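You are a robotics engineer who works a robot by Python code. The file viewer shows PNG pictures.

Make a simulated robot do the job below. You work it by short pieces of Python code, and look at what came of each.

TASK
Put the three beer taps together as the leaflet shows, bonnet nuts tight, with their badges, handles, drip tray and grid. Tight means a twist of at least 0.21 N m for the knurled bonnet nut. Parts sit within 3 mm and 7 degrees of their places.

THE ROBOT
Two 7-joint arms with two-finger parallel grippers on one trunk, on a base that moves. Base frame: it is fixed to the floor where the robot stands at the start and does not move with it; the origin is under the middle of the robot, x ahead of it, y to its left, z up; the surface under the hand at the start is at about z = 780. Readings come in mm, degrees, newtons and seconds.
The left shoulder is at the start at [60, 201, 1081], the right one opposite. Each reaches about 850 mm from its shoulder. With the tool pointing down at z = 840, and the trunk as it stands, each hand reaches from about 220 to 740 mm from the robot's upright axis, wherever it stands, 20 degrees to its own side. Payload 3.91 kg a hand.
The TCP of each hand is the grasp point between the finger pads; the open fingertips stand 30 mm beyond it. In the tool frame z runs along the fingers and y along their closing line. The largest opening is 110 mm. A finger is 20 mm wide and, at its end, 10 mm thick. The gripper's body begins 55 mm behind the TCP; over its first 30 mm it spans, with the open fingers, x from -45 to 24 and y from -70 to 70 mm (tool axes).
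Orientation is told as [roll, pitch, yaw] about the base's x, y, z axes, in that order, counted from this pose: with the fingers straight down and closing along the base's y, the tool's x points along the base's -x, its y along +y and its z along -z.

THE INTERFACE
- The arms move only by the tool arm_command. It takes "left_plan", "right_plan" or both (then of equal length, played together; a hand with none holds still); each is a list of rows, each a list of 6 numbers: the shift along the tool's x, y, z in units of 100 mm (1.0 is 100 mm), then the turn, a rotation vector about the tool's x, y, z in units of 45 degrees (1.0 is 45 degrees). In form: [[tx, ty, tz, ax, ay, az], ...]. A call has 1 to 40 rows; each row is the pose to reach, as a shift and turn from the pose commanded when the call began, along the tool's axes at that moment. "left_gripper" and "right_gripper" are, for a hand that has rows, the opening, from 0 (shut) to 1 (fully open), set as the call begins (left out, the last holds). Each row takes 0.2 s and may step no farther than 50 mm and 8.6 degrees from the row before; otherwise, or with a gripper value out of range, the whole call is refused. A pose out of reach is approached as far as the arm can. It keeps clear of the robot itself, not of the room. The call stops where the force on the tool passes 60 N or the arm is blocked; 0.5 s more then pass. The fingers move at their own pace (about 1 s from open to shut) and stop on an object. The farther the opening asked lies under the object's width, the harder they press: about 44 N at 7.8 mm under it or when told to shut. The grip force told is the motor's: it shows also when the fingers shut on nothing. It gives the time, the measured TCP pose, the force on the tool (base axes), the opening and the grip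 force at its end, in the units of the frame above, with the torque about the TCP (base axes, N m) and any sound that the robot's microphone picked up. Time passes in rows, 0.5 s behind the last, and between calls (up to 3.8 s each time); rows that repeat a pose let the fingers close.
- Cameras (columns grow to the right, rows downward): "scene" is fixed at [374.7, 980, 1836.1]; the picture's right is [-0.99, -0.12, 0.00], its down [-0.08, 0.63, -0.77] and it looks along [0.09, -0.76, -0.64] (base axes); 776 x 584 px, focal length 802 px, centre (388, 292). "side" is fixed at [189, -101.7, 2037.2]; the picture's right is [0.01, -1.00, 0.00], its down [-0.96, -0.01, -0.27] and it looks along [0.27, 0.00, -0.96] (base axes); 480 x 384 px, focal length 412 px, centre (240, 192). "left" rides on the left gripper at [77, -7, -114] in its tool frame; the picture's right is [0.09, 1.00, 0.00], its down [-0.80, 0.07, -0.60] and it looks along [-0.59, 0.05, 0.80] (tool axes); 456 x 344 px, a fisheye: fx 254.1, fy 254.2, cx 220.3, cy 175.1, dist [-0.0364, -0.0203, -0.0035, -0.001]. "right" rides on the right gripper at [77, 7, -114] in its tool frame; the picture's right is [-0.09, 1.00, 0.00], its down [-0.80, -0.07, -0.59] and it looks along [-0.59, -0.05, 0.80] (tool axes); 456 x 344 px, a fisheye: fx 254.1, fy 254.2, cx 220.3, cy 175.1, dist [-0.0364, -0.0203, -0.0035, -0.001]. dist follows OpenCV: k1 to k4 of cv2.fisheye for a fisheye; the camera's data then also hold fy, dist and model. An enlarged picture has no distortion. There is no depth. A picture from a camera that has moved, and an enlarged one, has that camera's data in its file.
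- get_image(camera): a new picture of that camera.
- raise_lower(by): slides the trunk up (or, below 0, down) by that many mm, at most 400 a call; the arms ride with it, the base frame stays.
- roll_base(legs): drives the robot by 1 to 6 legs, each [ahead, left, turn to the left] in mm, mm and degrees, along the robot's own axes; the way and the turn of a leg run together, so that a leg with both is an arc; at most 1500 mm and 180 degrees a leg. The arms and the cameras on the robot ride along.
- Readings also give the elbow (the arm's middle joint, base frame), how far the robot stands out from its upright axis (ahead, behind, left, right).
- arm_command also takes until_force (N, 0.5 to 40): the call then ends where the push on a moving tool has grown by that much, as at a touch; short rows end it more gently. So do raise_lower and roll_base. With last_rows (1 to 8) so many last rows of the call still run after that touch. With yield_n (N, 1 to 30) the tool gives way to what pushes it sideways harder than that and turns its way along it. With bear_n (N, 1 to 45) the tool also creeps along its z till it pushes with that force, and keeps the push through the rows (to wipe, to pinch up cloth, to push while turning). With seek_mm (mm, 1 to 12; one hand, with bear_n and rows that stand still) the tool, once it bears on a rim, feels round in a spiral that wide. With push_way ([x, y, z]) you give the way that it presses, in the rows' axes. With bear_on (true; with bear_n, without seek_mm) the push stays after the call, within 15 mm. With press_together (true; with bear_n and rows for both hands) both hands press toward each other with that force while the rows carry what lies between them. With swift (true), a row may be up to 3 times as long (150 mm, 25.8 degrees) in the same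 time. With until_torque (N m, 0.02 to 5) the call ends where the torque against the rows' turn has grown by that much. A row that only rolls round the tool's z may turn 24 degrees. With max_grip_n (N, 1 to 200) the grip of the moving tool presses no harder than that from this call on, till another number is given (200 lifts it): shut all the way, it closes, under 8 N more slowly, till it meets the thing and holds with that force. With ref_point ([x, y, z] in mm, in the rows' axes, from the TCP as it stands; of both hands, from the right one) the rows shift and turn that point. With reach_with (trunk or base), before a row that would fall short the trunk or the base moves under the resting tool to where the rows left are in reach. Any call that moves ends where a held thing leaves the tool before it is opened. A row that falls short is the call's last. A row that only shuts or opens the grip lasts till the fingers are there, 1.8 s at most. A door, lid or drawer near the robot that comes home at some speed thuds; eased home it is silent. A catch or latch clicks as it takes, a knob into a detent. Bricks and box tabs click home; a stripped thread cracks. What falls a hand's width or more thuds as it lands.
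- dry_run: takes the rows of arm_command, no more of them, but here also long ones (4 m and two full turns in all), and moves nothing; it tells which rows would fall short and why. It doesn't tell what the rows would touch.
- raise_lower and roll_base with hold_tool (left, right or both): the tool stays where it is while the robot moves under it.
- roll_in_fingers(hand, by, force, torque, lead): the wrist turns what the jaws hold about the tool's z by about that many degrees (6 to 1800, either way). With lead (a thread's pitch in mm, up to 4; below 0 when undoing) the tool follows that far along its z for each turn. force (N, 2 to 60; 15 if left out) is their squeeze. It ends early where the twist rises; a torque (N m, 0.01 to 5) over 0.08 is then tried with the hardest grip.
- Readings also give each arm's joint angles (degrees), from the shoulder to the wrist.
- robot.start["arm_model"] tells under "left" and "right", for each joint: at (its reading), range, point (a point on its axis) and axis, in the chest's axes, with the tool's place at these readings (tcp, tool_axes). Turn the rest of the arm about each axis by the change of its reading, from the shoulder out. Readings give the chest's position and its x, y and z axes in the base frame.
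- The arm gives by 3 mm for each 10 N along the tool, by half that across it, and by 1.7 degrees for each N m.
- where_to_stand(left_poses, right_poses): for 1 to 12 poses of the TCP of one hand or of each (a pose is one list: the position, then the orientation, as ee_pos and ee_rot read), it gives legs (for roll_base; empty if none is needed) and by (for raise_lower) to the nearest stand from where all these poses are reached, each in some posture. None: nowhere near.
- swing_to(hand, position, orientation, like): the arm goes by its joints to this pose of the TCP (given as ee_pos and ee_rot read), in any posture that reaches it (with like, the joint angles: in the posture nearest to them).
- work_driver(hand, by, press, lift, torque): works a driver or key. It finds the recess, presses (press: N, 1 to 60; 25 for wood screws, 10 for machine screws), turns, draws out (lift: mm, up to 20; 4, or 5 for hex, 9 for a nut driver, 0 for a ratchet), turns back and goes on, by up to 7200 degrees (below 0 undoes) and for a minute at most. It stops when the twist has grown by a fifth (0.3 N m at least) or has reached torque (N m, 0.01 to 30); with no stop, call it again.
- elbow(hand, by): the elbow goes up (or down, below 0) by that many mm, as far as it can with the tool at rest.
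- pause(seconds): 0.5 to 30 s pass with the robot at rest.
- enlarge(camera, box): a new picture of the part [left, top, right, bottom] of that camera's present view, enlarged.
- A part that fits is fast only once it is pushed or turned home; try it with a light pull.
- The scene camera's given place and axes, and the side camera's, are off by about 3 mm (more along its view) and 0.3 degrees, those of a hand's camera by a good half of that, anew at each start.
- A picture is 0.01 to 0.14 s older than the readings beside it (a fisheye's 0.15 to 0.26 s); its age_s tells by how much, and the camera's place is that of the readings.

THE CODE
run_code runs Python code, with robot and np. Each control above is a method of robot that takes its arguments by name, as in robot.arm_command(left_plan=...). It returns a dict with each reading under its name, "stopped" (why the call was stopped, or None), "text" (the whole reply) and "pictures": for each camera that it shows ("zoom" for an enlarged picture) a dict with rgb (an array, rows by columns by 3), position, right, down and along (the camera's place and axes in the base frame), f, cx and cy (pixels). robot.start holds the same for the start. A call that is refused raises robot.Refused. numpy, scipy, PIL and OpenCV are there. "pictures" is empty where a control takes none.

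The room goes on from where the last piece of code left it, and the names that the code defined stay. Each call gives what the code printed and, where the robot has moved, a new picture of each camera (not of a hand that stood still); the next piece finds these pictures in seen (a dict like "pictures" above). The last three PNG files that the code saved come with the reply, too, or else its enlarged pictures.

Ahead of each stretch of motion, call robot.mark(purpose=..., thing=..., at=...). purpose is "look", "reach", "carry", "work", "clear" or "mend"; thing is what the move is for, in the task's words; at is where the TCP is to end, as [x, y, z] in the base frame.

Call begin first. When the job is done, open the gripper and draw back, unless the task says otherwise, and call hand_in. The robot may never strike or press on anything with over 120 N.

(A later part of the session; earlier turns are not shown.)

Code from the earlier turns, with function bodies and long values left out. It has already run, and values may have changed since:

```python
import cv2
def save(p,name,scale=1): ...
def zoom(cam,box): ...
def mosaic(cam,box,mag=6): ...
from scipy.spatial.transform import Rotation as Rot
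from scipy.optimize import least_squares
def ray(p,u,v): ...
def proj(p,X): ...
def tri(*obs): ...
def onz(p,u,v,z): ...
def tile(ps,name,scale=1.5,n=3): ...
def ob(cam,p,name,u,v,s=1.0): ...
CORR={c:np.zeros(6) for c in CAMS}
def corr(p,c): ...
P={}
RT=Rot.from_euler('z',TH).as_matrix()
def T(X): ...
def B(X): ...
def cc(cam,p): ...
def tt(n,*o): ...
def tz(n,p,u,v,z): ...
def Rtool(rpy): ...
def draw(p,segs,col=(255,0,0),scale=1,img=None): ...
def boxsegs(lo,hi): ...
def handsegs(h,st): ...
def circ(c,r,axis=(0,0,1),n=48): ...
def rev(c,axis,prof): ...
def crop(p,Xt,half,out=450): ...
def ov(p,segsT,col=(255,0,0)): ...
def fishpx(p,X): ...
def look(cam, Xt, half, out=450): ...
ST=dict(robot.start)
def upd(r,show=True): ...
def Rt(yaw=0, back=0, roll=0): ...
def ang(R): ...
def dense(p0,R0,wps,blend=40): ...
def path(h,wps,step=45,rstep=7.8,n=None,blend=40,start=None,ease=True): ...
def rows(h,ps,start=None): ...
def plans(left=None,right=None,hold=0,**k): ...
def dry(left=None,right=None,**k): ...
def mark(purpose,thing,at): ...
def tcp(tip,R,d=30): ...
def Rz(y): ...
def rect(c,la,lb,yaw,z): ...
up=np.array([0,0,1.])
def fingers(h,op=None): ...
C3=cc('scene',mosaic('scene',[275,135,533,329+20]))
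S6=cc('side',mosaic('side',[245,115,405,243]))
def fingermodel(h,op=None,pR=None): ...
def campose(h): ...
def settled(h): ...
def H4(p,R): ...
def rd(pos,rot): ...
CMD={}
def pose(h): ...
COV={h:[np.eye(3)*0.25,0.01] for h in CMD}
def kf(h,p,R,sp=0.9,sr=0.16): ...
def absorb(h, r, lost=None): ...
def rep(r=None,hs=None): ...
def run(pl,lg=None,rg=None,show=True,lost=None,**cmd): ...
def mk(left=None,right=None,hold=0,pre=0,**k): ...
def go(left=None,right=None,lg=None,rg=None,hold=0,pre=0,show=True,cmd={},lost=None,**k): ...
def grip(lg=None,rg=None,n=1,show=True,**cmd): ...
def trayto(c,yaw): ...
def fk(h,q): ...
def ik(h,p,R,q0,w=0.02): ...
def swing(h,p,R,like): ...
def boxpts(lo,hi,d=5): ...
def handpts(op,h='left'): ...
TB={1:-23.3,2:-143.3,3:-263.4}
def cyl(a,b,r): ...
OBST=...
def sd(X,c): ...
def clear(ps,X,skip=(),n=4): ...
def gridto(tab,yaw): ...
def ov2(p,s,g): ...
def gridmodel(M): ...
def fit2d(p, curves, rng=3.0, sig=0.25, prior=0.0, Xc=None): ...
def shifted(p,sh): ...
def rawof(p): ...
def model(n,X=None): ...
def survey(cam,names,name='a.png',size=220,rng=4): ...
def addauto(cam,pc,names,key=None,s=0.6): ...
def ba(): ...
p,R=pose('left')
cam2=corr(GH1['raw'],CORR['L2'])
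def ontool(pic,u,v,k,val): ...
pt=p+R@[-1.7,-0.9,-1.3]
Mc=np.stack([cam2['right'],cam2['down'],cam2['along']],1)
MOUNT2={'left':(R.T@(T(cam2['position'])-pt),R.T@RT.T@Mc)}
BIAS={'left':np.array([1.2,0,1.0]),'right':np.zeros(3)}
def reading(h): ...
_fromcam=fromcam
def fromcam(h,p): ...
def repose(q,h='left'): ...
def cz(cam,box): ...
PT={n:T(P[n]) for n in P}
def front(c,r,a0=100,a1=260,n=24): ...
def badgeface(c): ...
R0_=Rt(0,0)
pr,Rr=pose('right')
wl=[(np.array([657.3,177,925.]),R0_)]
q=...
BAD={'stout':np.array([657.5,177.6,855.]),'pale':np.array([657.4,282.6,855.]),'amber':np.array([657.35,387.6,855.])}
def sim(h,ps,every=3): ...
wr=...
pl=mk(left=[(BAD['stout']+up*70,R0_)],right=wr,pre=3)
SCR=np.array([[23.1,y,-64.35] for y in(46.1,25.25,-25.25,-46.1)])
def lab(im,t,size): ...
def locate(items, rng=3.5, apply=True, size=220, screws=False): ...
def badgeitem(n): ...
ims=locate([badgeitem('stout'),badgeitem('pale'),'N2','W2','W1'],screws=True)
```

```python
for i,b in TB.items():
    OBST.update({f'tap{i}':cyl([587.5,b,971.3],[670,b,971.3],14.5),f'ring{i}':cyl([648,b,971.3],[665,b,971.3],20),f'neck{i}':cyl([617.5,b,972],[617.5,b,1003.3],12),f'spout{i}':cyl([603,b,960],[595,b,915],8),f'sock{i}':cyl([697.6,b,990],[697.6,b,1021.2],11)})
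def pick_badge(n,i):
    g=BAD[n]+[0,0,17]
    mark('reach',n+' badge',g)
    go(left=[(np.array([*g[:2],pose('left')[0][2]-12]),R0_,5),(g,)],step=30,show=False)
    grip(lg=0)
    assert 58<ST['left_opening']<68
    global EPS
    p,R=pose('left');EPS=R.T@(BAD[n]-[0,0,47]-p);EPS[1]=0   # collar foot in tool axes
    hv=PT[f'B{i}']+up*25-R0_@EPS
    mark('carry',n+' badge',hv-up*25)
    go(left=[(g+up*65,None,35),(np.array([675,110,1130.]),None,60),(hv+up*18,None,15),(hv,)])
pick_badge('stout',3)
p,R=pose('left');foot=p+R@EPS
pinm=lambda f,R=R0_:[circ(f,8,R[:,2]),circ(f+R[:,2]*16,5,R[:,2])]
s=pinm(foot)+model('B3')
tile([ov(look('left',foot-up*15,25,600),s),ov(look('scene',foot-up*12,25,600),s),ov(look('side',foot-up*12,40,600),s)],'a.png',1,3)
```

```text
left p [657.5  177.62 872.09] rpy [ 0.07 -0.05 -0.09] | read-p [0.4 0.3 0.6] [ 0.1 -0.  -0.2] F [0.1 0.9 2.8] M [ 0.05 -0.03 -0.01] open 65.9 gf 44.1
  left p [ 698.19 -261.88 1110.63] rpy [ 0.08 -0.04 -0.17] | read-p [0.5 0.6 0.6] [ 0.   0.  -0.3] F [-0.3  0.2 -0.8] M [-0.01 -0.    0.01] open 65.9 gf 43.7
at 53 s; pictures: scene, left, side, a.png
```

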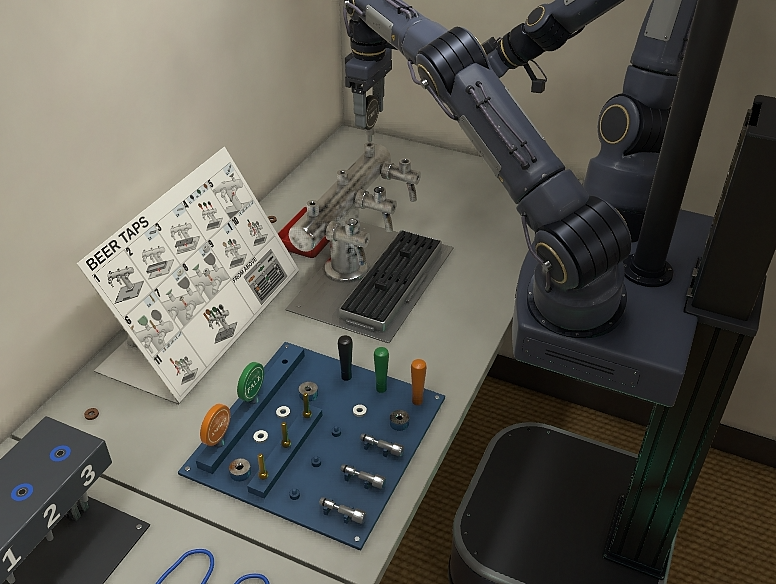

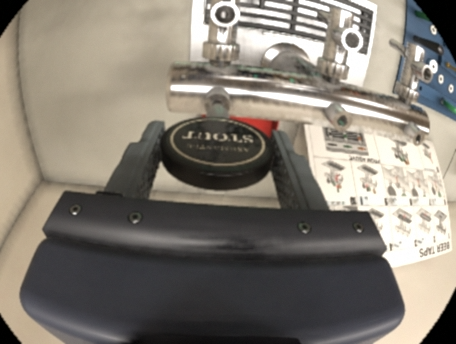

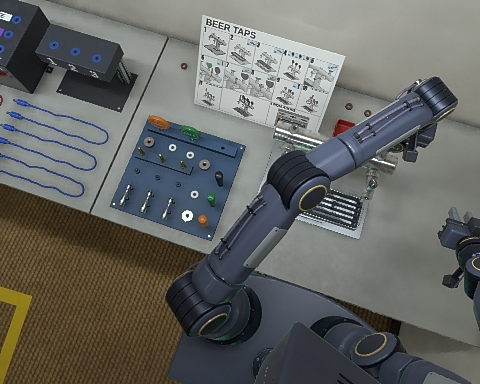

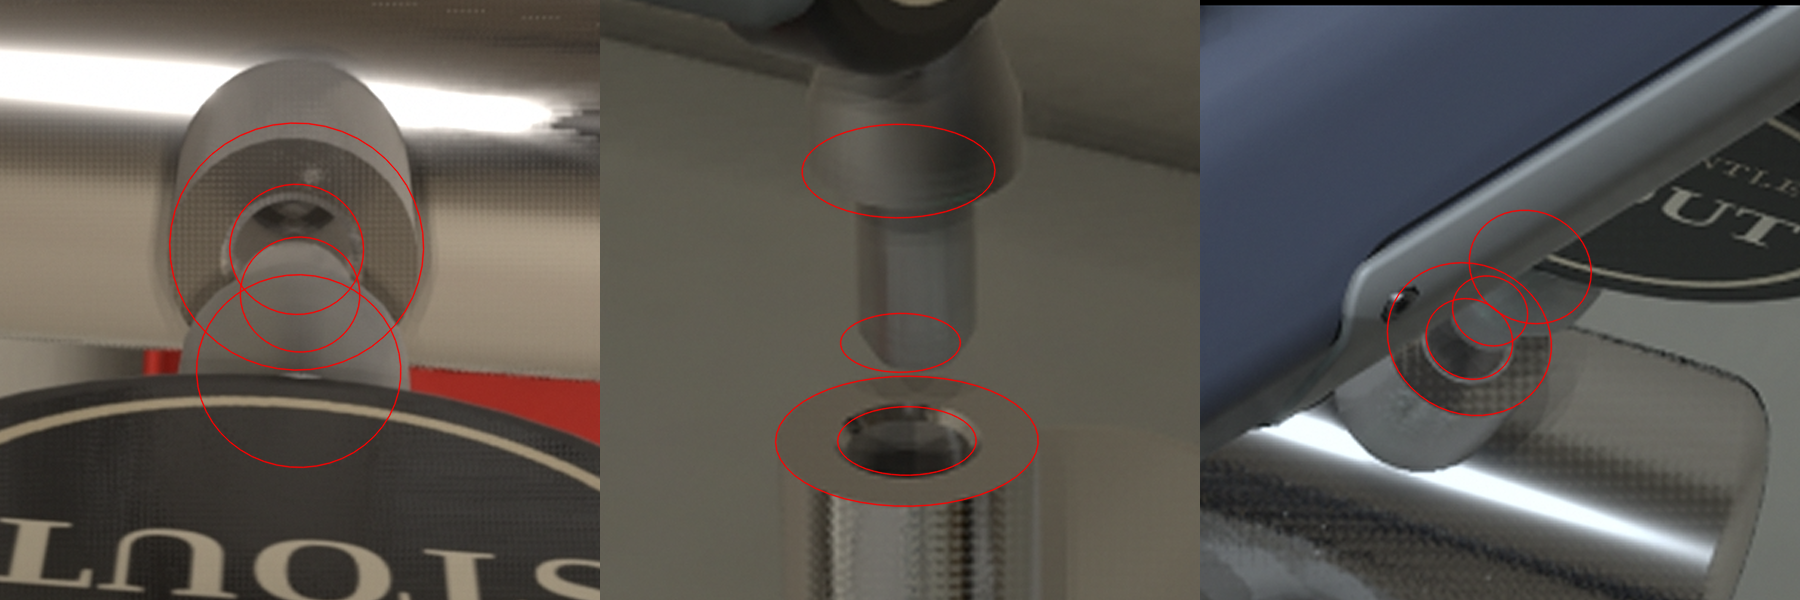

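```python
ims=locate(['T3','T2','B2','B1'],screws=True)
p,R=pose('left');foot=p+R@EPS;print('foot-socket',foot-PT['B3'])
tile(ims,'b.png',1,6)
def seat(target,pre=None,over=2.0,force=10,step=4,axis=(0,0,-1),R=None):
    axis=np.array(axis,float);p=pose('left')[0];w=[]
    t=(target-p)@axis
    if pre: w.append((target-axis*(t-pre),R,0.5))
    w.append((target+axis*over,R))
    r=go(left=w,step=step,ease=False,cmd=dict(until_force=force),lost=axis,show=False)
    p=pose('left')[0];print('  short by %.1f'%((target-p)@axis),'stopped' if r['stopped'] else 'no stop',[l for l in r['text'].split('\n') if 'sound' in l or 'click' in l or 'hear' in l]);rep(None,['left']);return r
tg=p+[1.4,0,PT['B3'][2]-foot[2]]
mark('carry','stout badge',tg)
r=seat(tg,pre=4,over=4,force=10)
tile([look('scene',PT['B3']+up*20,40,500),look('left',PT['B3'],40,500)],'a.png',1,3)
```

```text
locate d [-1.66 -0.09  1.64] rot [ 0.18  0.04 -0.21] sd [0.23 0.25 0.45] res [-0.  -0.6 -0.  -0.  -0.2  0.2  0.1  0.2  0.1 -0.4]
  world-reading [-0.98 -0.64  2.07]
foot-socket [-1.4   0.49 26.98]
  short by 0.0 no stop ['heard: snap']
  left p [ 697.96 -261.93 1085.3 ] rpy [ 0.27 -0.06 -0.37] | read-p [1.1 1.  0. ] [ 0.  -0.1  0. ] F [-0.  -2.8  7.6] M [0.15 0.01 0.01] open 65.9 gf 43.9
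at 55 s; pictures: scene, left, side, b.png, a.png
```

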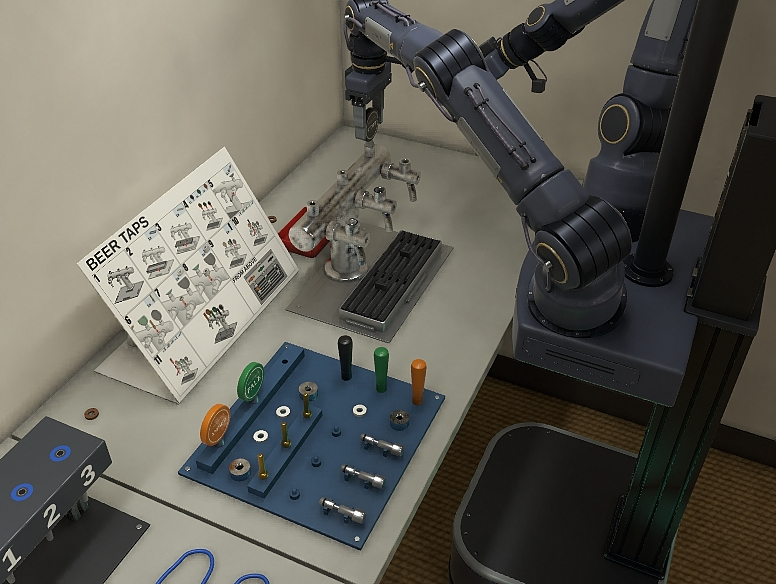

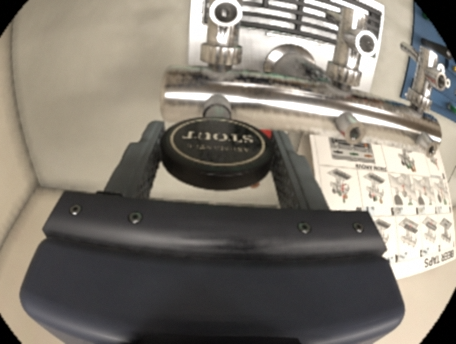

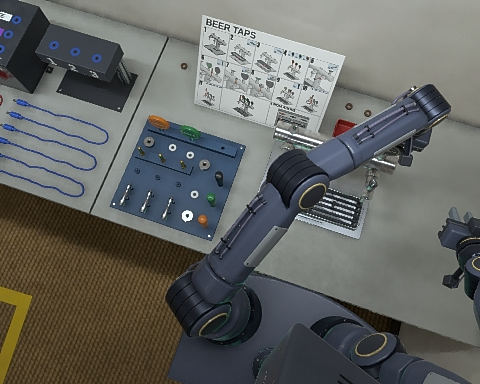

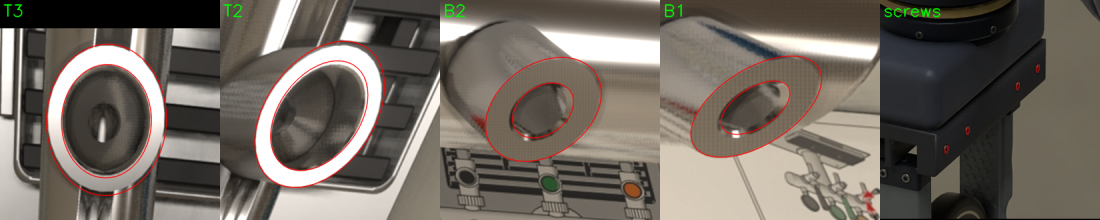

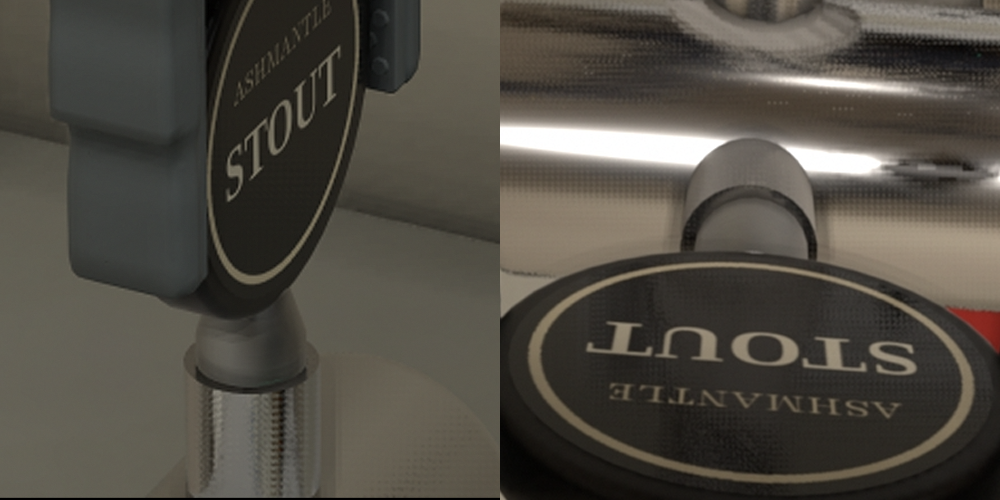

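```python
CMD['left']=(tg-up*4,CMD['left'][1]);COV['left'][0]=np.eye(3)*0.2
BL=[np.array([1.7,-0.9,1.3]),np.array([-1.84,-0.45,0.61]),np.array([-0.98,-0.64,2.07])];BIAS['left']=np.mean(BL,0)
_locate=locate
def loc(items,**k):
    global LOCRES
    p0=pose('left')[0];ims=_locate(items,**k)
    BL.append(CMD['left'][0]-T(ST['left_ee_pos']));BIAS['left']=np.mean(BL,0)
    assert np.linalg.norm(pose('left')[0]-p0)<4,'large correction'
    return ims
def seat(target,pre=None,over=2.0,force=10,step=4,axis=(0,0,-1),R=None):
    axis=np.array(axis,float);p=pose('left')[0];w=[]
    t=(target-p)@axis
    if pre: w.append((target-axis*(t-pre),R,0.5))
    w.append((target+axis*over,R))
    ps=path('left',w,step=step,ease=False)
    r=upd(robot.arm_command(left_plan=rows('left',ps),until_force=force),False)
    CMD['left']=ps[-1];absorb('left',r,axis if r['stopped'] else None)
    print('  reading short of target by %.1f'%((target-reading('left')[0])@axis),'stopped' if r['stopped'] else 'no stop',[l for l in r['text'].split('\n') if 'heard' in l]);rep(None,['left']);return r
def check(cam,X,m,half=40,rng=8):
    q=look(cam,X,half,330);sh=fit2d(q,m,rng,sig=0.4);e=sh/330*2*half;print('  check',cam,e);return e,lab(ov(q,m),'check',220)
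def to_badge(n,prev):
    p=pose('left')[0];hv=BAD[n]+up*68
    e,im=check('scene',BAD[n],badgeitem(n)[2]);assert np.linalg.norm(e)<2
    mark('clear',prev+' badge',p+[-35,0,35]);
    mark('reach',n+' badge',BAD[n]+up*17)
    go(left=[(p+[-32,0,30],R0_,15),(np.array([655,max(p[1]+60,120),1115.]),None,80),(hv+up*50,None,30),(hv,)],lg=82,pre=2)
    e,im=check('left',BAD[n],badgeitem(n)[2]);assert np.linalg.norm(e)<4
    return [im]
ims=to_badge('pale','stout')
ims+=loc(['N2','W2','W1','N1'],screws=True)
pick_badge('pale',2)
ims+=loc(['T3','T2','T1','B1'],screws=True)
p,R=pose('left');foot=p+R@EPS;print('foot-socket',foot-PT['B2'])
pinm=lambda f,R=R0_:[circ(f,8.7,R[:,2]),circ(f+R[:,2]*14,4.9,R[:,2]),circ(f+R[:,2]*17.5,2.7,R[:,2])]
s=pinm(foot)+model('B2')
tile(ims,'b.png',0.7,11)
tile([ov(look('left',foot-up*15,25,500),s),ov(look('scene',foot-up*12,25,500),s)],'a.png',1,3)
```

```text
check scene [0.41 0.27]
  left p [656.75 281.4  921.47] rpy [-0.09 -0.03  0.05] | read-p [-0.8 -1.4 -1.8] [-0.2 -0.1  0.1] F [-0.7 -0.2  0. ] M [ 0.07 -0.01 -0.01] open 82.3 gf 0.1
  check left [-2.08  0.1 ]
  locate d [-0.28  1.34 -1.75] rot [ 0.26 -0.19  0.09] sd [0.33 0.4  0.44] res [ 0.1  0.2  0.2  0.1  0.1 -0.1 -0.2 -0.1 -0.6  0.2]
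  world-reading [0.13 2.12 1.41]
  left p [657.06 282.04 871.83] rpy [-0.24  0.12  0.09] | read-p [-1.5 -1.5  0.1] [-0.2 -0.   0.1] F [ 0.1  0.6 -0.9] M [0.04 0.   0.  ] open 65.8 gf 44.3
  left p [ 697.12 -142.23 1111.07] rpy [-0.26  0.08  0.11] | read-p [ 0.  -0.3  1.8] [-0.  -0.1  0. ] F [ 1.4  0.  -0.6] M [-0.03 -0.02 -0.01] open 65.8 gf 43.7
  locate d [-0.31 -1.27  2.36] rot [0.02 0.07 0.04] sd [0.18 0.26 0.23] res [-0.   0.1 -0.5 -0.2  0.3 -0.  -0.1  0.3  0.1 -0.3]
  world-reading [-0.59 -0.95  1.93]
foot-socket [-0.54 -1.59 28.4 ]
at 66 s; pictures: scene, left, side, b.png, a.png
```

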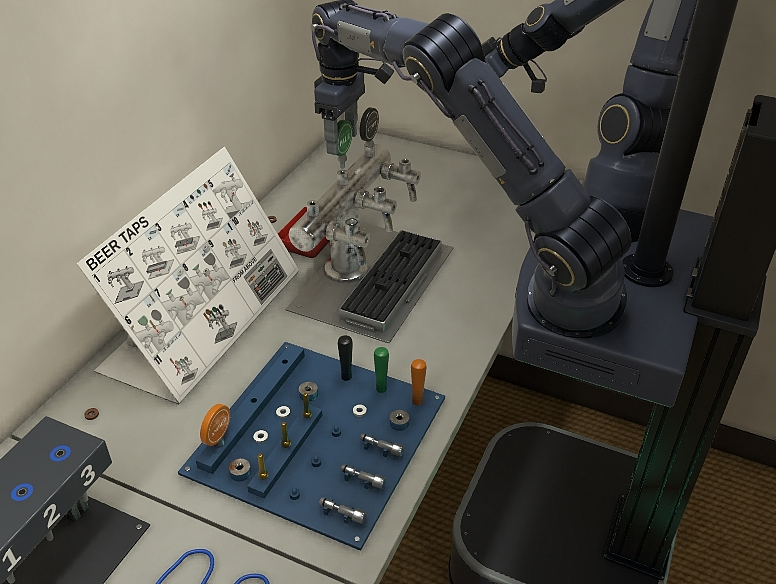

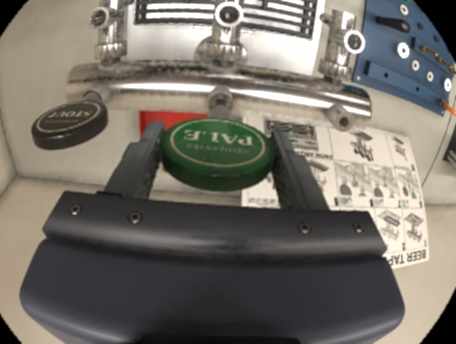

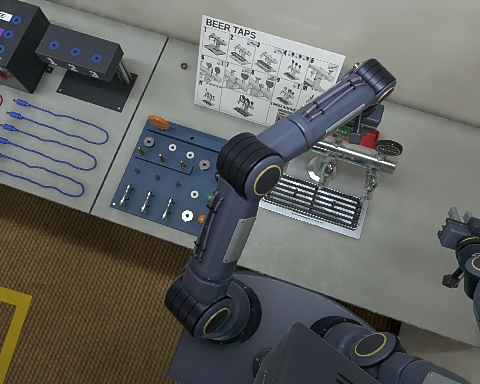

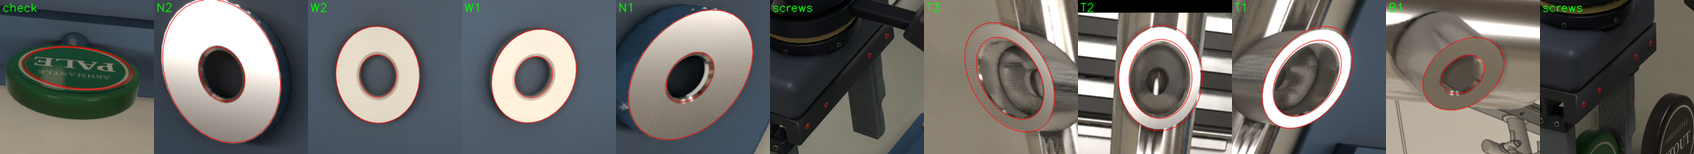

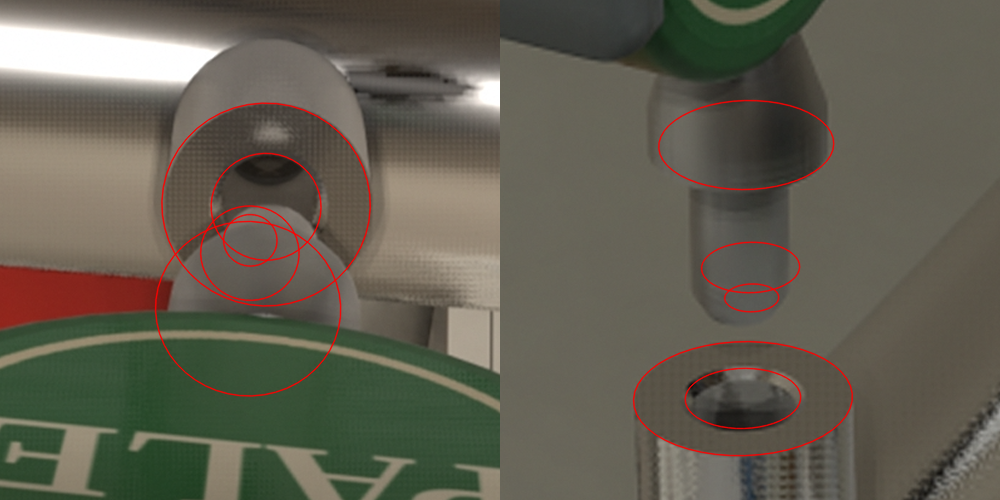

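```python
tg=p+[0,0.1,PT['B2'][2]-foot[2]+0.5]
mark('carry','pale badge',tg)
r=seat(tg,over=3.5,force=10,step=5)
im0=lab(look('scene',PT['B2']+up*20,45,400)['rgb'],'pale',400)
assert 'snap' in r['text']
ims=to_badge('amber','pale')
ims+=loc(['W2','W1','N1'],screws=True)
pick_badge('amber',1)
ims+=loc(['T2','T1','F1','N2'],screws=True)
p,R=pose('left');foot=p+R@EPS;print('foot-socket',foot-PT['B1'])
s=pinm(foot)+model('B1')
tile(ims,'b.png',0.7,11)
tile([ov(look('left',foot-up*15,25,500),s),ov(look('scene',foot-up*12,25,500),s),im0],'a.png',1,3)
```

```text
reading short of target by -2.1 no stop ['heard: snap']
  left p [ 696.8  -143.39 1082.05] rpy [-0.3   0.11  0.15] | read-p [-0.7  0.2  1.4] [-0.3 -0.2  0. ] F [1.1 2.  5.8] M [-0.3   0.04 -0.05] open 65.9 gf 44.2
  check scene [0.54 0.49]
  left p [657.63 387.83 921.71] rpy [-0.07  0.07  0.04] | read-p [ 0.4  0.4 -2. ] [-0.2  0.2  0.1] F [ 0.4  0.4 -0.6] M [ 0.03  0.02 -0.02] open 82.2 gf 0.1
  check left [-0.73 -1.86]
  locate d [ 0.15  1.09 -0.09] rot [-0.3  -0.09  0.04] sd [0.24 0.39 0.64] res [-0.4  0.1 -0.1  0.1  0.4  0.  -0.1 -1.1]
  world-reading [-0.58  0.51  3.43]
  left p [657.67 387.26 871.12] rpy [ 0.19  0.05 -0.19] | read-p [ 0.9 -0.3 -0.6] [ 0.1  0.  -0.2] F [-0.1  0.4  0.3] M [-0.01 -0.01 -0.04] open 66.2 gf 43.8
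  left p [ 697.71  -22.72 1109.43] rpy [ 0.22  0.09 -0.23] | read-p [-0.1 -1.   0.2] [ 0.1  0.1 -0.1] F [-0.2  0.8 -0.2] M [0.01 0.03 0.  ] open 66.2 gf 44.7
code38:20: RuntimeWarning: invalid value encountered in divide
  b=sh[np.argmax(sc(sh))];g=np.arange(-st_-1,st_+1.1,0.5);sh=b+np.stack(np.meshgrid(g,g),-1).reshape(-1,2);v=sc(sh);w=np.exp((v-v.max())/(v.max()*0.004))
code11:8: RuntimeWarning: invalid value encountered in cast
  cv2.polylines(im,[np.round(q).astype(np.int32)],False,col,1,cv2.LINE_AA,4)
Traceback (most recent call last):
  File "code47", line 10, in <module>
    ims+=loc(['T2','T1','F1','N2'],screws=True)
         ~~~^^^^^^^^^^^^^^^^^^^^^^^^^^^^^^^^^^^
  File "code46", line 7, in loc
    p0=pose('left')[0];ims=_locate(items,**k)
                           ~~~~~~~^^^^^^^^^^^
  File "code43", line 27, in locate
    s=least_squares(f,np.zeros(6),loss='soft_l1',f_scale=1.5);C=np.linalg.inv(s.jac.T@s.jac)
ValueError: Residuals are not finite in the initial point.
at 80 s; pictures: scene, left, side, 419_zoom.png, 421_zoom.png, 423_zoom.png
```

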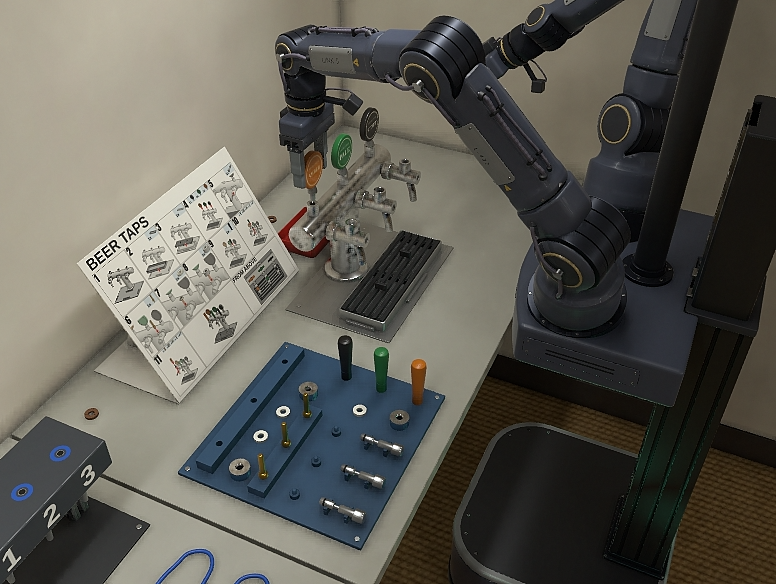

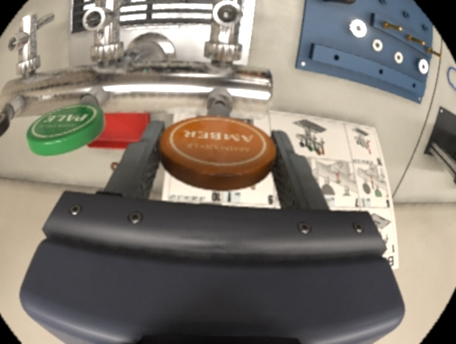

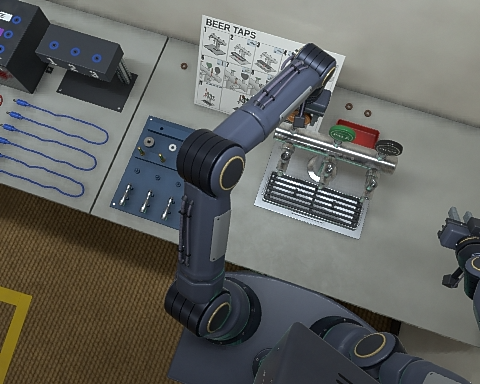

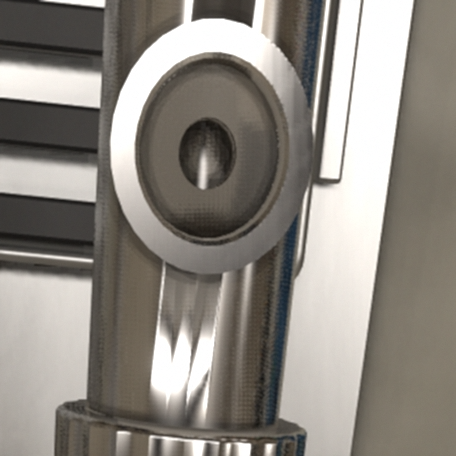

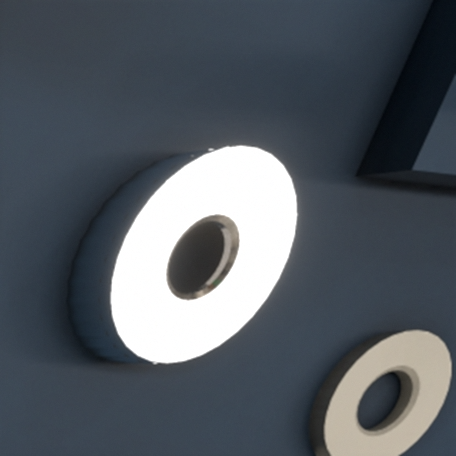

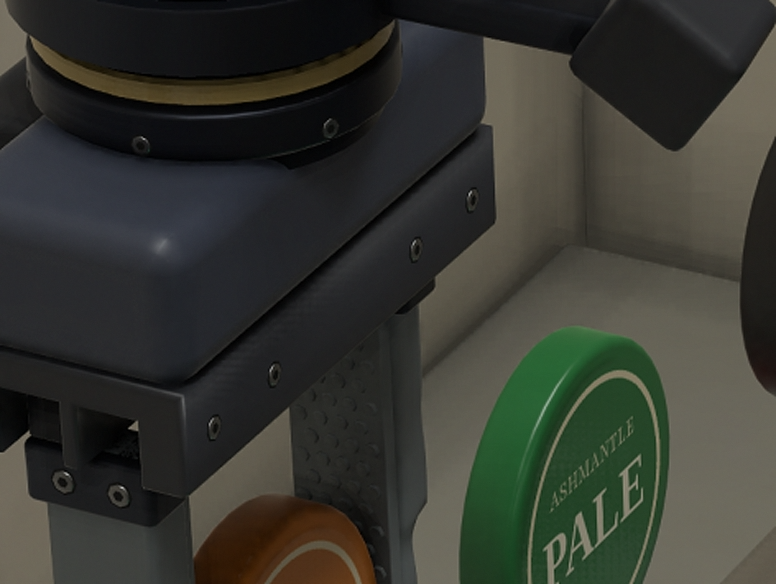

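```python
def inview(X,m=14):
    p,R=pose('left');c=p+R@MOUNT2['left'][0];M=R@MOUNT2['left'][1]
    q=dict(robot.start['pictures']['left']);q['position']=c;q['right'],q['down'],q['along']=M.T
    u,v=fishpx(q,X);return m<u<456-m and m<v<185 and np.hypot(u-220,v-175)<250
def loc(items,**k):
    items=[it for it in items if inview(PT[it] if isinstance(it,str) else it[1])]
    COV['left'][0]=COV['left'][0]+np.eye(3)*0.8
    p0=pose('left')[0];ims=_locate(items,**k)
    BL.append(CMD['left'][0]-T(ST['left_ee_pos']));BIAS['left']=np.mean(BL,0)
    assert np.linalg.norm(pose('left')[0]-p0)<4.5,'large correction'
    return ims
ims+=loc(['T2','T1','F1','N2'],screws=True)
p,R=pose('left');foot=p+R@EPS;print('foot-socket',foot-PT['B1'])
s=pinm(foot)+model('B1')
tile(ims,'b.png',0.7,11)
tile([ov(look('left',foot-up*15,25,500),s),ov(look('scene',foot-up*12,25,500),s),im0],'a.png',1,3)
```

```text
locate d [-0.6   0.03 -0.51] rot [-0.03  0.05 -0.06] sd [0.25 0.46 0.46] res [-0.2 -0.   0.1  0.1  0.2 -0.6]
  world-reading [-0.89  0.96  1.13]
foot-socket [-0.75 -0.31 24.6 ]
at 80 s; pictures: b.png, a.png
```

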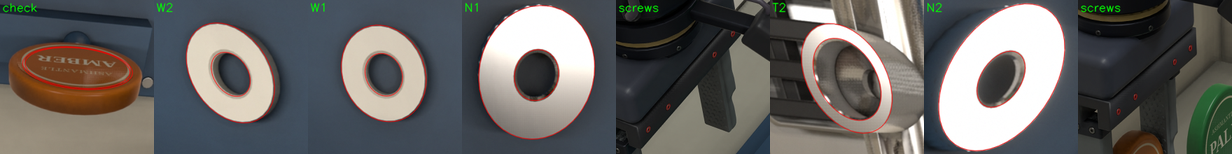

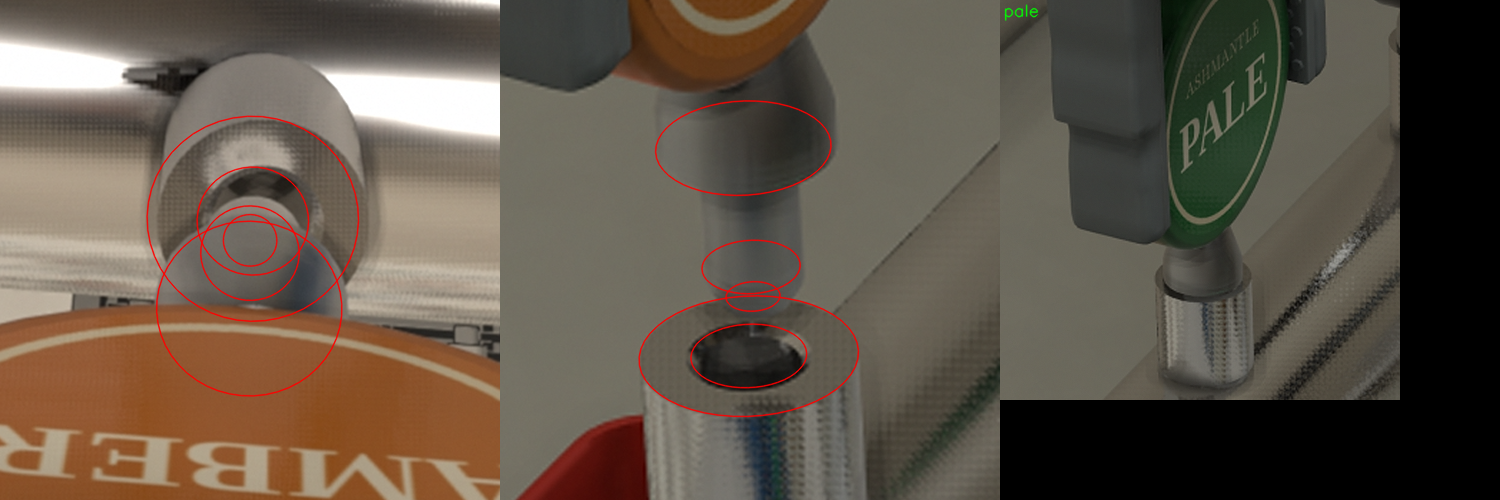

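```python
tg=p+[0.6,1.1,PT['B1'][2]-foot[2]+1]
mark('carry','amber badge',tg)
r=seat(tg,pre=2.5,over=3.5,force=10,step=5)
def sil(c,axis,prof,cam,rings=()):
    # outline of a turned part as seen from cam (bench frame)
    axis=np.array(axis,float);axis/=np.linalg.norm(axis);c=np.array(c,float);out=[]
    v=cam-c;v=v-axis*(v@axis);D=np.linalg.norm(v);v/=D;w=np.cross(axis,v)
    def pt(h,r,t): return c+axis*h+r*(np.cos(t)*v+np.sin(t)*w)
    for (h0,r0),(h1,r1) in zip(prof[:-1],prof[1:]):
        if abs(h1-h0)<0.5: continue
        for s_ in(1,-1): out.append(np.array([pt(h0,r0,s_*np.arccos(r0/D)),pt(h1,r1,s_*np.arccos(r1/D))]))
    for h,r_,*full in rings:
        a_=np.pi if full else np.arccos(r_/D);out.append(np.array([pt(h,r_,t) for t in np.linspace(-a_,a_,30)]))
    return out
PLP=[(-18,8.5),(-16,10),(0,10),(0,6.5),(25.5,6.5),(25.5,3),(34.5,3),(34.5,6.5),(53,6.5),(58,4)]
PLR=[(0,10),(-16,10),(25.5,6.5),(34.5,6.5),(48.5,6.5),(52,6.5)]
def plm(c,q,ax=(1,0,0)): return sil(c,ax,PLP,T(q['position']),PLR)
PL={1:np.array([398.5,412.8,804]),2:np.array([398.5,342.8,804]),3:np.array([398.5,272.8,804])}
ims=[]
for i in (3,2,1):
    obs=[]
    for cam in('scene','side'):
        q=look(cam,PL[i]+[20,0,0],45,560);m=plm(PL[i],q);sh=fit2d(q,m,3);obs.append((q,*(proj(q,B(PL[i]))+sh)))
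        if i==2: ims.append(ov(shifted(q,sh),m))
    X,e=tri(*obs);print(i,T(X),e)
tile(ims+[look('scene',[697,-100,1050],130,560)],'a.png',1,3)
```

```text
reading short of target by -1.3 no stop ['heard: snap']
  left p [ 697.73  -21.52 1081.96] rpy [ 0.12  0.12 -0.29] | read-p [ 2.  -0.5  2. ] [-0.3 -0.1  0. ] F [ 2.6 -1.3  2.1] M [-0.25 -0.08  0.01] open 66.2 gf 43.8
3 [397.32 272.45 803.72] [0.15 0.15]
2 [397.22 342.51 803.55] [0.2 0.2]
1 [396.73 412.25 805.2 ] [0.2 0.2]
at 81 s; pictures: scene, left, side, a.png
```

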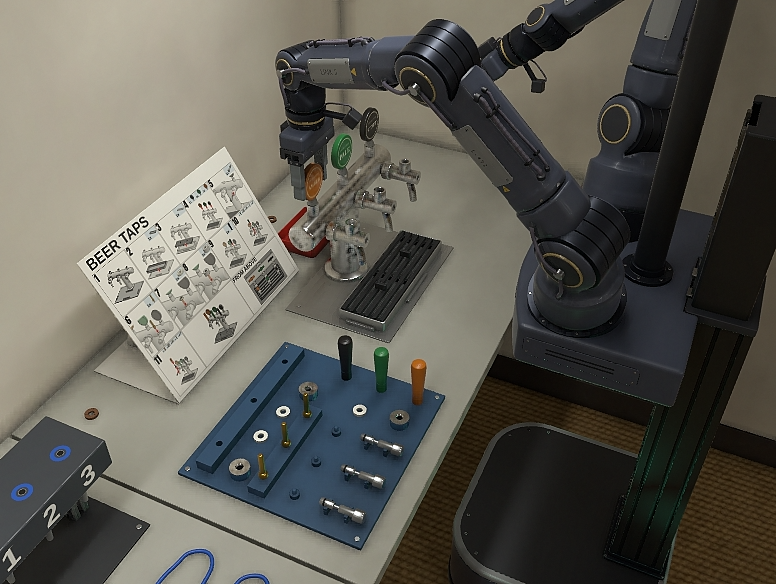

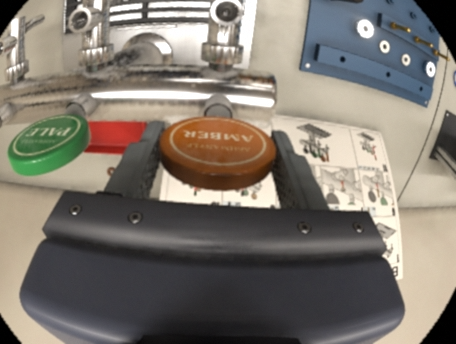

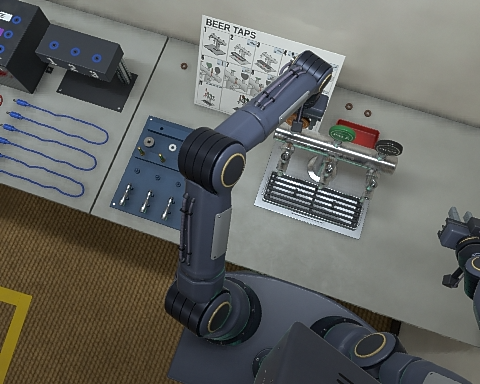

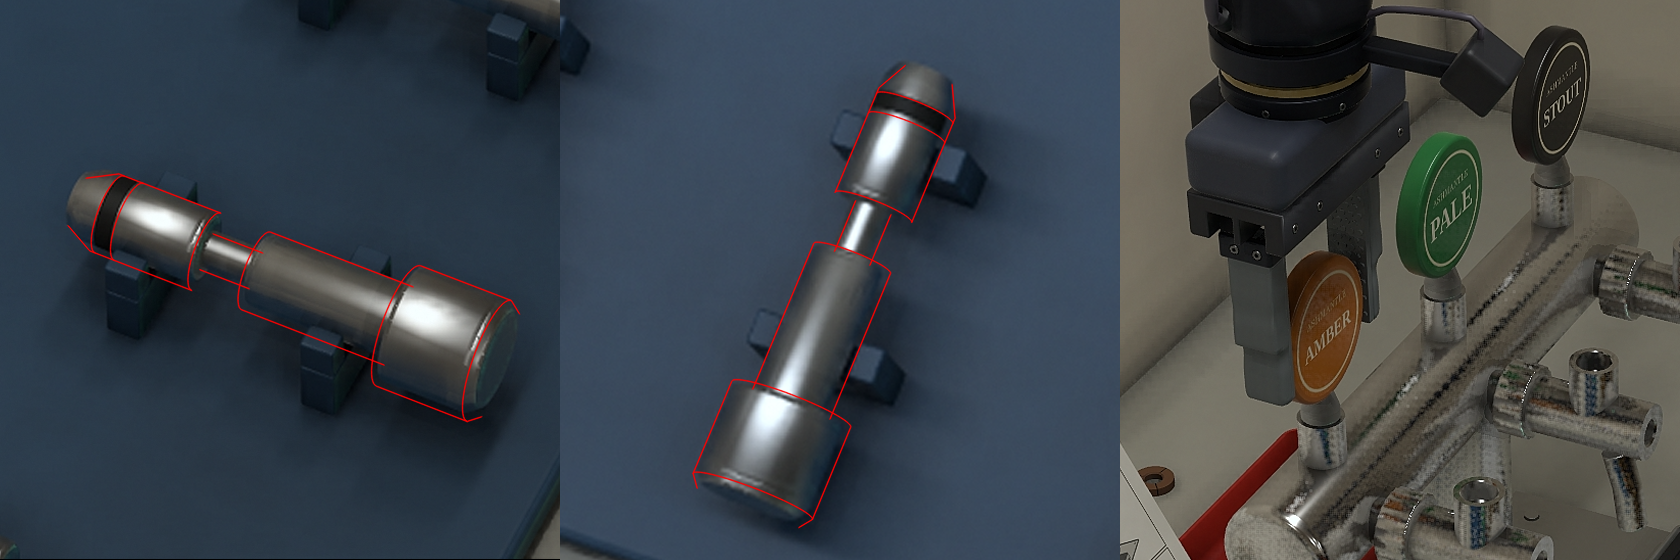

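```python
PLP=[(-17.5,8),(-15.7,9.5),(0,9.5),(0,6),(25.5,6),(25.5,2.6),(34.5,2.6),(34.5,6),(52.5,6),(58,3.6)]
PLR=[(0,9.5),(-15.7,9.5),(25.5,6),(34.5,6),(48.5,6),(52,6)]
PL={1:np.array([396.9,412.4,804.3]),2:np.array([397.1,342.5,804.3]),3:np.array([397.3,272.5,804.3])}
def camT(cam): 
    if cam=='left': p,R=pose('left');return p+R@MOUNT2['left'][0]
    return T(corr(robot.start['pictures'][cam],CORR[cam])['position'])
def plm(c,cam,ax=(1,0,0),lo=-99): return sil(c,ax,[x for x in PLP if x[0]>=lo],camT(cam),[x for x in PLR if x[0]>=lo])
def plitem(i): return (f'P{i}',PL[i]+[20,0,0],plm(PL[i],'left'),45)
def pick_plunger(j,i,lg=None):
    global EPS
    g=PL[j]+[-12.5,0,23]
    mark('reach','plunger',g)
    go(left=[(np.array([*g[:2],pose('left')[0][2]-12]),R0_,5),(g,)],step=22,show=False,lg=lg)
    grip(lg=0);assert 15<ST['left_opening']<22
    p,R=pose('left');EPS=R.T@(PL[j]-p);EPS[1]=0
    hv=PT[f'F{i}']-[58+7,0,0]-R0_@EPS
    mark('carry','plunger',hv+[65,0,0])
    go(left=[(g+up*45,None,25),(np.array([420,215,990.]),None,70),(hv+[-30,25,3],None,25),(hv,)])
def held(mfun,X,half=40,cams=('left','scene'),rng=3,size=450,extra=[]):
    # true place of the held part (bench frame), from its outline in two cameras
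    obs=[];ims=[]
    for cam in cams:
        q=look(cam,X,half,size);m=mfun(cam);sh=fit2d(q,m,rng,prior=0.1);obs.append((q,*(proj(q,B(X))+sh)));ims.append(draw(q,[B(x) for x in extra],(0,255,0),img=ov(shifted(q,sh),m)))
    A=np.eye(3)*0.03;b=A@B(X)
    for q,u,v in obs:
        o,d=ray(q,u,v);M=np.eye(3)-np.outer(d,d);A=A+M;b=b+M@o
    Y=np.linalg.solve(A,b);res=[round(float(np.linalg.norm(np.cross(Y-ray(q,u,v)[0],ray(q,u,v)[1]))),2) for q,u,v in obs]
    print('  held offset',T(Y)-X,'res',res);return T(Y)-X,ims
p=pose('left')[0];hv=PL[3]+[-12.5,0,23+42]
mark('clear','amber badge',p+[-35,0,35]);mark('reach','plunger',hv-up*42)
wl=[(p+[-35,0,28],R0_,15),(np.array([470,230,1030.]),None,90),(hv+up*50,None,30),(hv,)]
ps=mk(left=wl,pre=2);sim('left',ps['left'],5)
run(ps,lg=82)
ims=loc([plitem(3),plitem(2),plitem(1),'N3','W3'],screws=True)
tile(ims,'b.png',1,7)
```

```text
0 [-13.  44.   1.  70. -21.  72.  21.] 0.0 [ 421.   85. 1383.]
5 [ -7.  24.  -2.  97. -22.  62.  16.] 0.0 [ 329.  143. 1432.]
10 [ 16.  11. -12. 118. -22.  44. -12.] 0.0 [ 251.  181. 1444.]
15 [ 35.  30. -17. 125. -23.  12. -27.] 0.0 [ 328.  243. 1380.]
  left p [384.6  272.05 869.24] rpy [ 0.04 -0.02  0.01] | read-p [-0.5 -0.8  0.1] [ 0.2 -0.1  0. ] F [-0.3  0.7 -0.2] M [-0.01  0.01  0.01] open 82.5 gf 0.1
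  locate d [-0.2   0.46 -0.61] rot [ 0.03 -0.01  0.07] sd [0.21 0.18 0.31] res [ 0.  -0.  -0.  -0.2 -0.1  0.   0.4  0.2 -0.2  0.2]
  world-reading [-0.16  1.33  1.03]
at 86 s; pictures: scene, left, side, b.png
```

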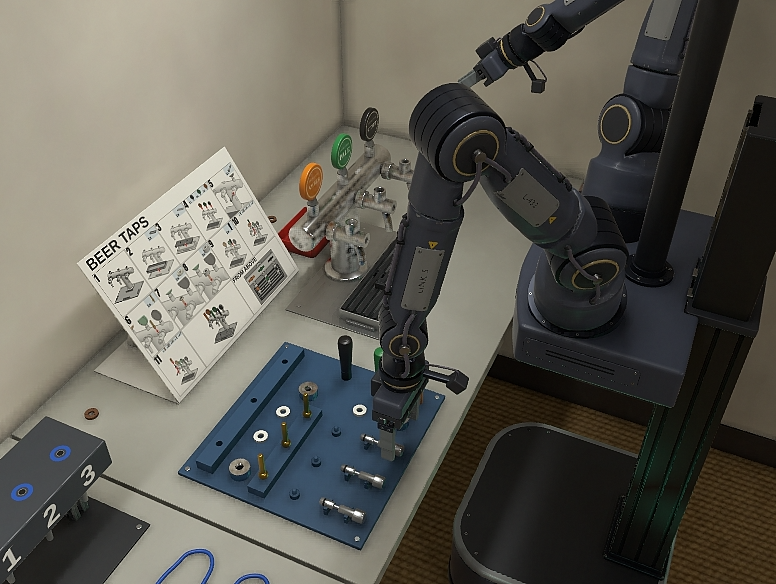

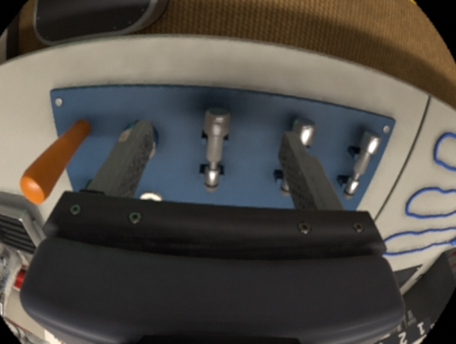

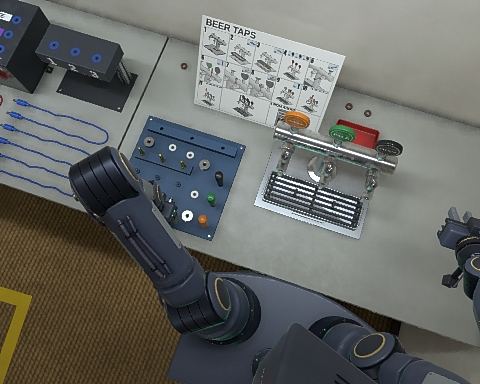

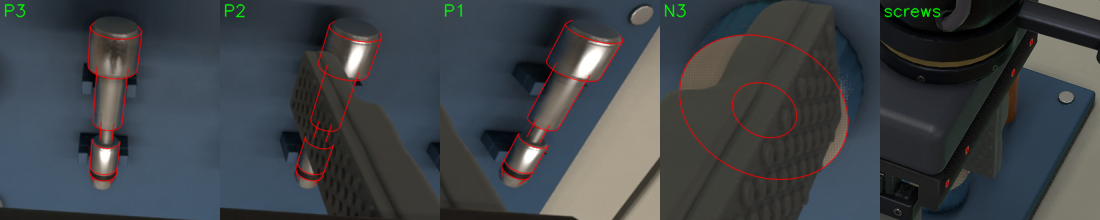

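```python
pick_plunger(3,3,lg=36)
print(ST['left_joint angles'])
ims=loc(['F3','F2','T3','T2'],screws=True)
p,R=pose('left');c=p+R@EPS
d,im2=held(lambda cam:plm(c+[0,0,0],cam,lo=1),c+[48,0,0],35,extra=model('F3'),size=560)
print('shoulder-face',c+d-PT['F3'])
tile(ims,'b.png',1,7);tile(im2,'a.png',1)
```

```text
left p [384.91 272.53 827.27] rpy [0.04 0.07 0.02] | read-p [ 0.6  0.3 -0.4] [0.1 0.1 0. ] F [ 0.6 -0.   0.1] M [ 0.04  0.01 -0.01] open 17.4 gf 44.1
  left p [ 509.41 -262.15  994.68] rpy [0.05 0.08 0.03] | read-p [-1.3  0.1  0.5] [0. 0. 0.] F [-0.6  0.4 -1. ] M [ 0.01  0.   -0.01] open 17.4 gf 43.6
[-43.5, 52.6, 2.4, 92.3, -20.5, 51.5, 60.2]
  locate d [-0.22 -0.07  0.01] rot [ 0. -0.  0.] sd [0.5  1.11 0.71] res [-0. -0.]
  world-reading [0.71 0.03 1.08]
  held offset [-1.07 -0.22  0.44] res [0.13, 0.13]
shoulder-face [-67.22  -0.17   0.85]
at 93 s; pictures: scene, left, side, b.png, a.png
```

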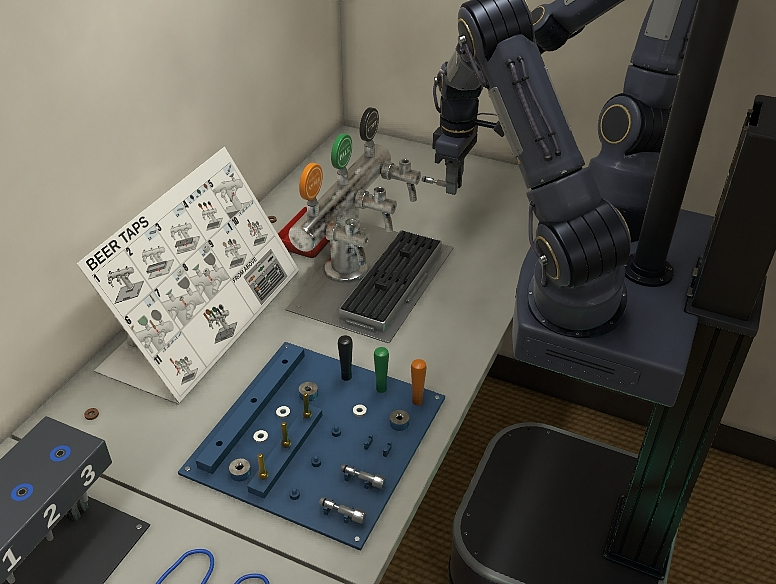

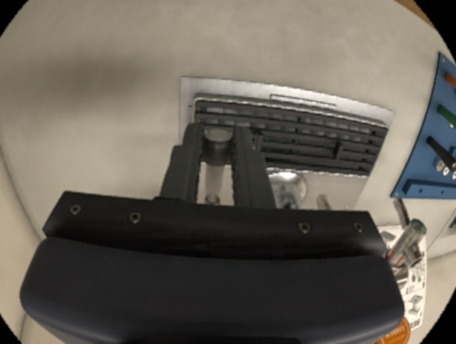

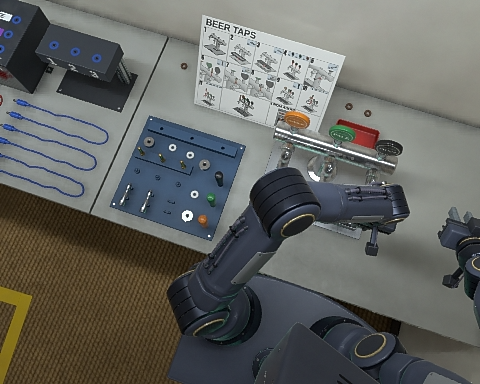

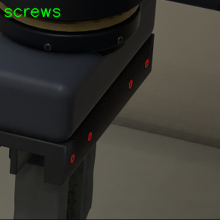

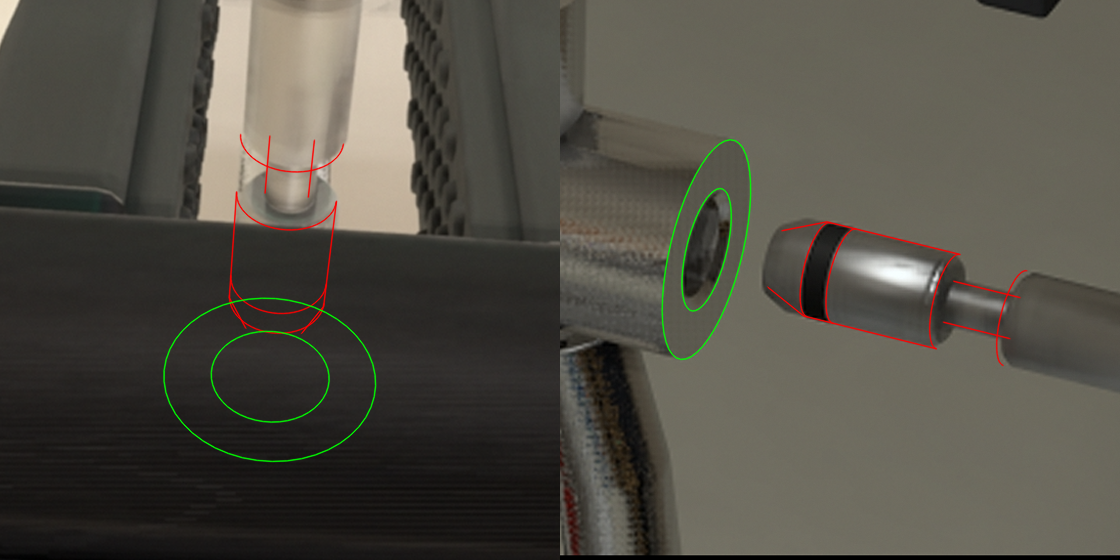

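```python
def corner(X,sb): return [np.array([X+[25,0,0],X]),np.array([X,X+[0,sb*25,0]])]
def recorr(q,cam):
    w=corr(rawof(q),CORR[cam]);w['rgb']=q['rgb'];w['raw']=q['raw'];return w
C3n,S6n=recorr(C3,'scene'),recorr(S6,'side');ims=[];LM={}
for n,X,sb in[('cR',np.array([518.5,-312,785.8]),1),('cL',np.array([518,27.5,785.8]),-1)]:
    obs=[]
    for pc in(C3n,S6n):
        q=crop(pc,X,28,330);sh=fit2d(q,corner(X,sb),2.5,sig=0.2);obs.append((q,*(proj(q,B(X))+sh)));ims.append(lab(ov(shifted(q,sh),corner(X,sb)),n,260))
    Y,e=tri(*obs);print(n,T(Y),e,T(onz(*obs[1],785.8)));Y=T(onz(*obs[1],785.8));LM[n]=(n,Y,corner(Y,sb),28)
ims+=_locate([LM['cR'],LM['cL']],screws=True,apply=False,size=260)
tile(ims,'a.png',1,7)
```

```text
cR [ 517.56 -311.84  785.47] [1.09 1.09] [ 518.59 -311.62  785.8 ]
cL [518.14  26.77 784.79] [0.01 0.01] [517.9   26.72 785.8 ]
  locate d [ 0.28 -0.17  0.27] rot [ 0.04 -0.1   0.03] sd [0.3  0.52 0.48] res [-0.2  0.1  0.1  0.  -0.  -0.3]
at 93 s; pictures: a.png
```

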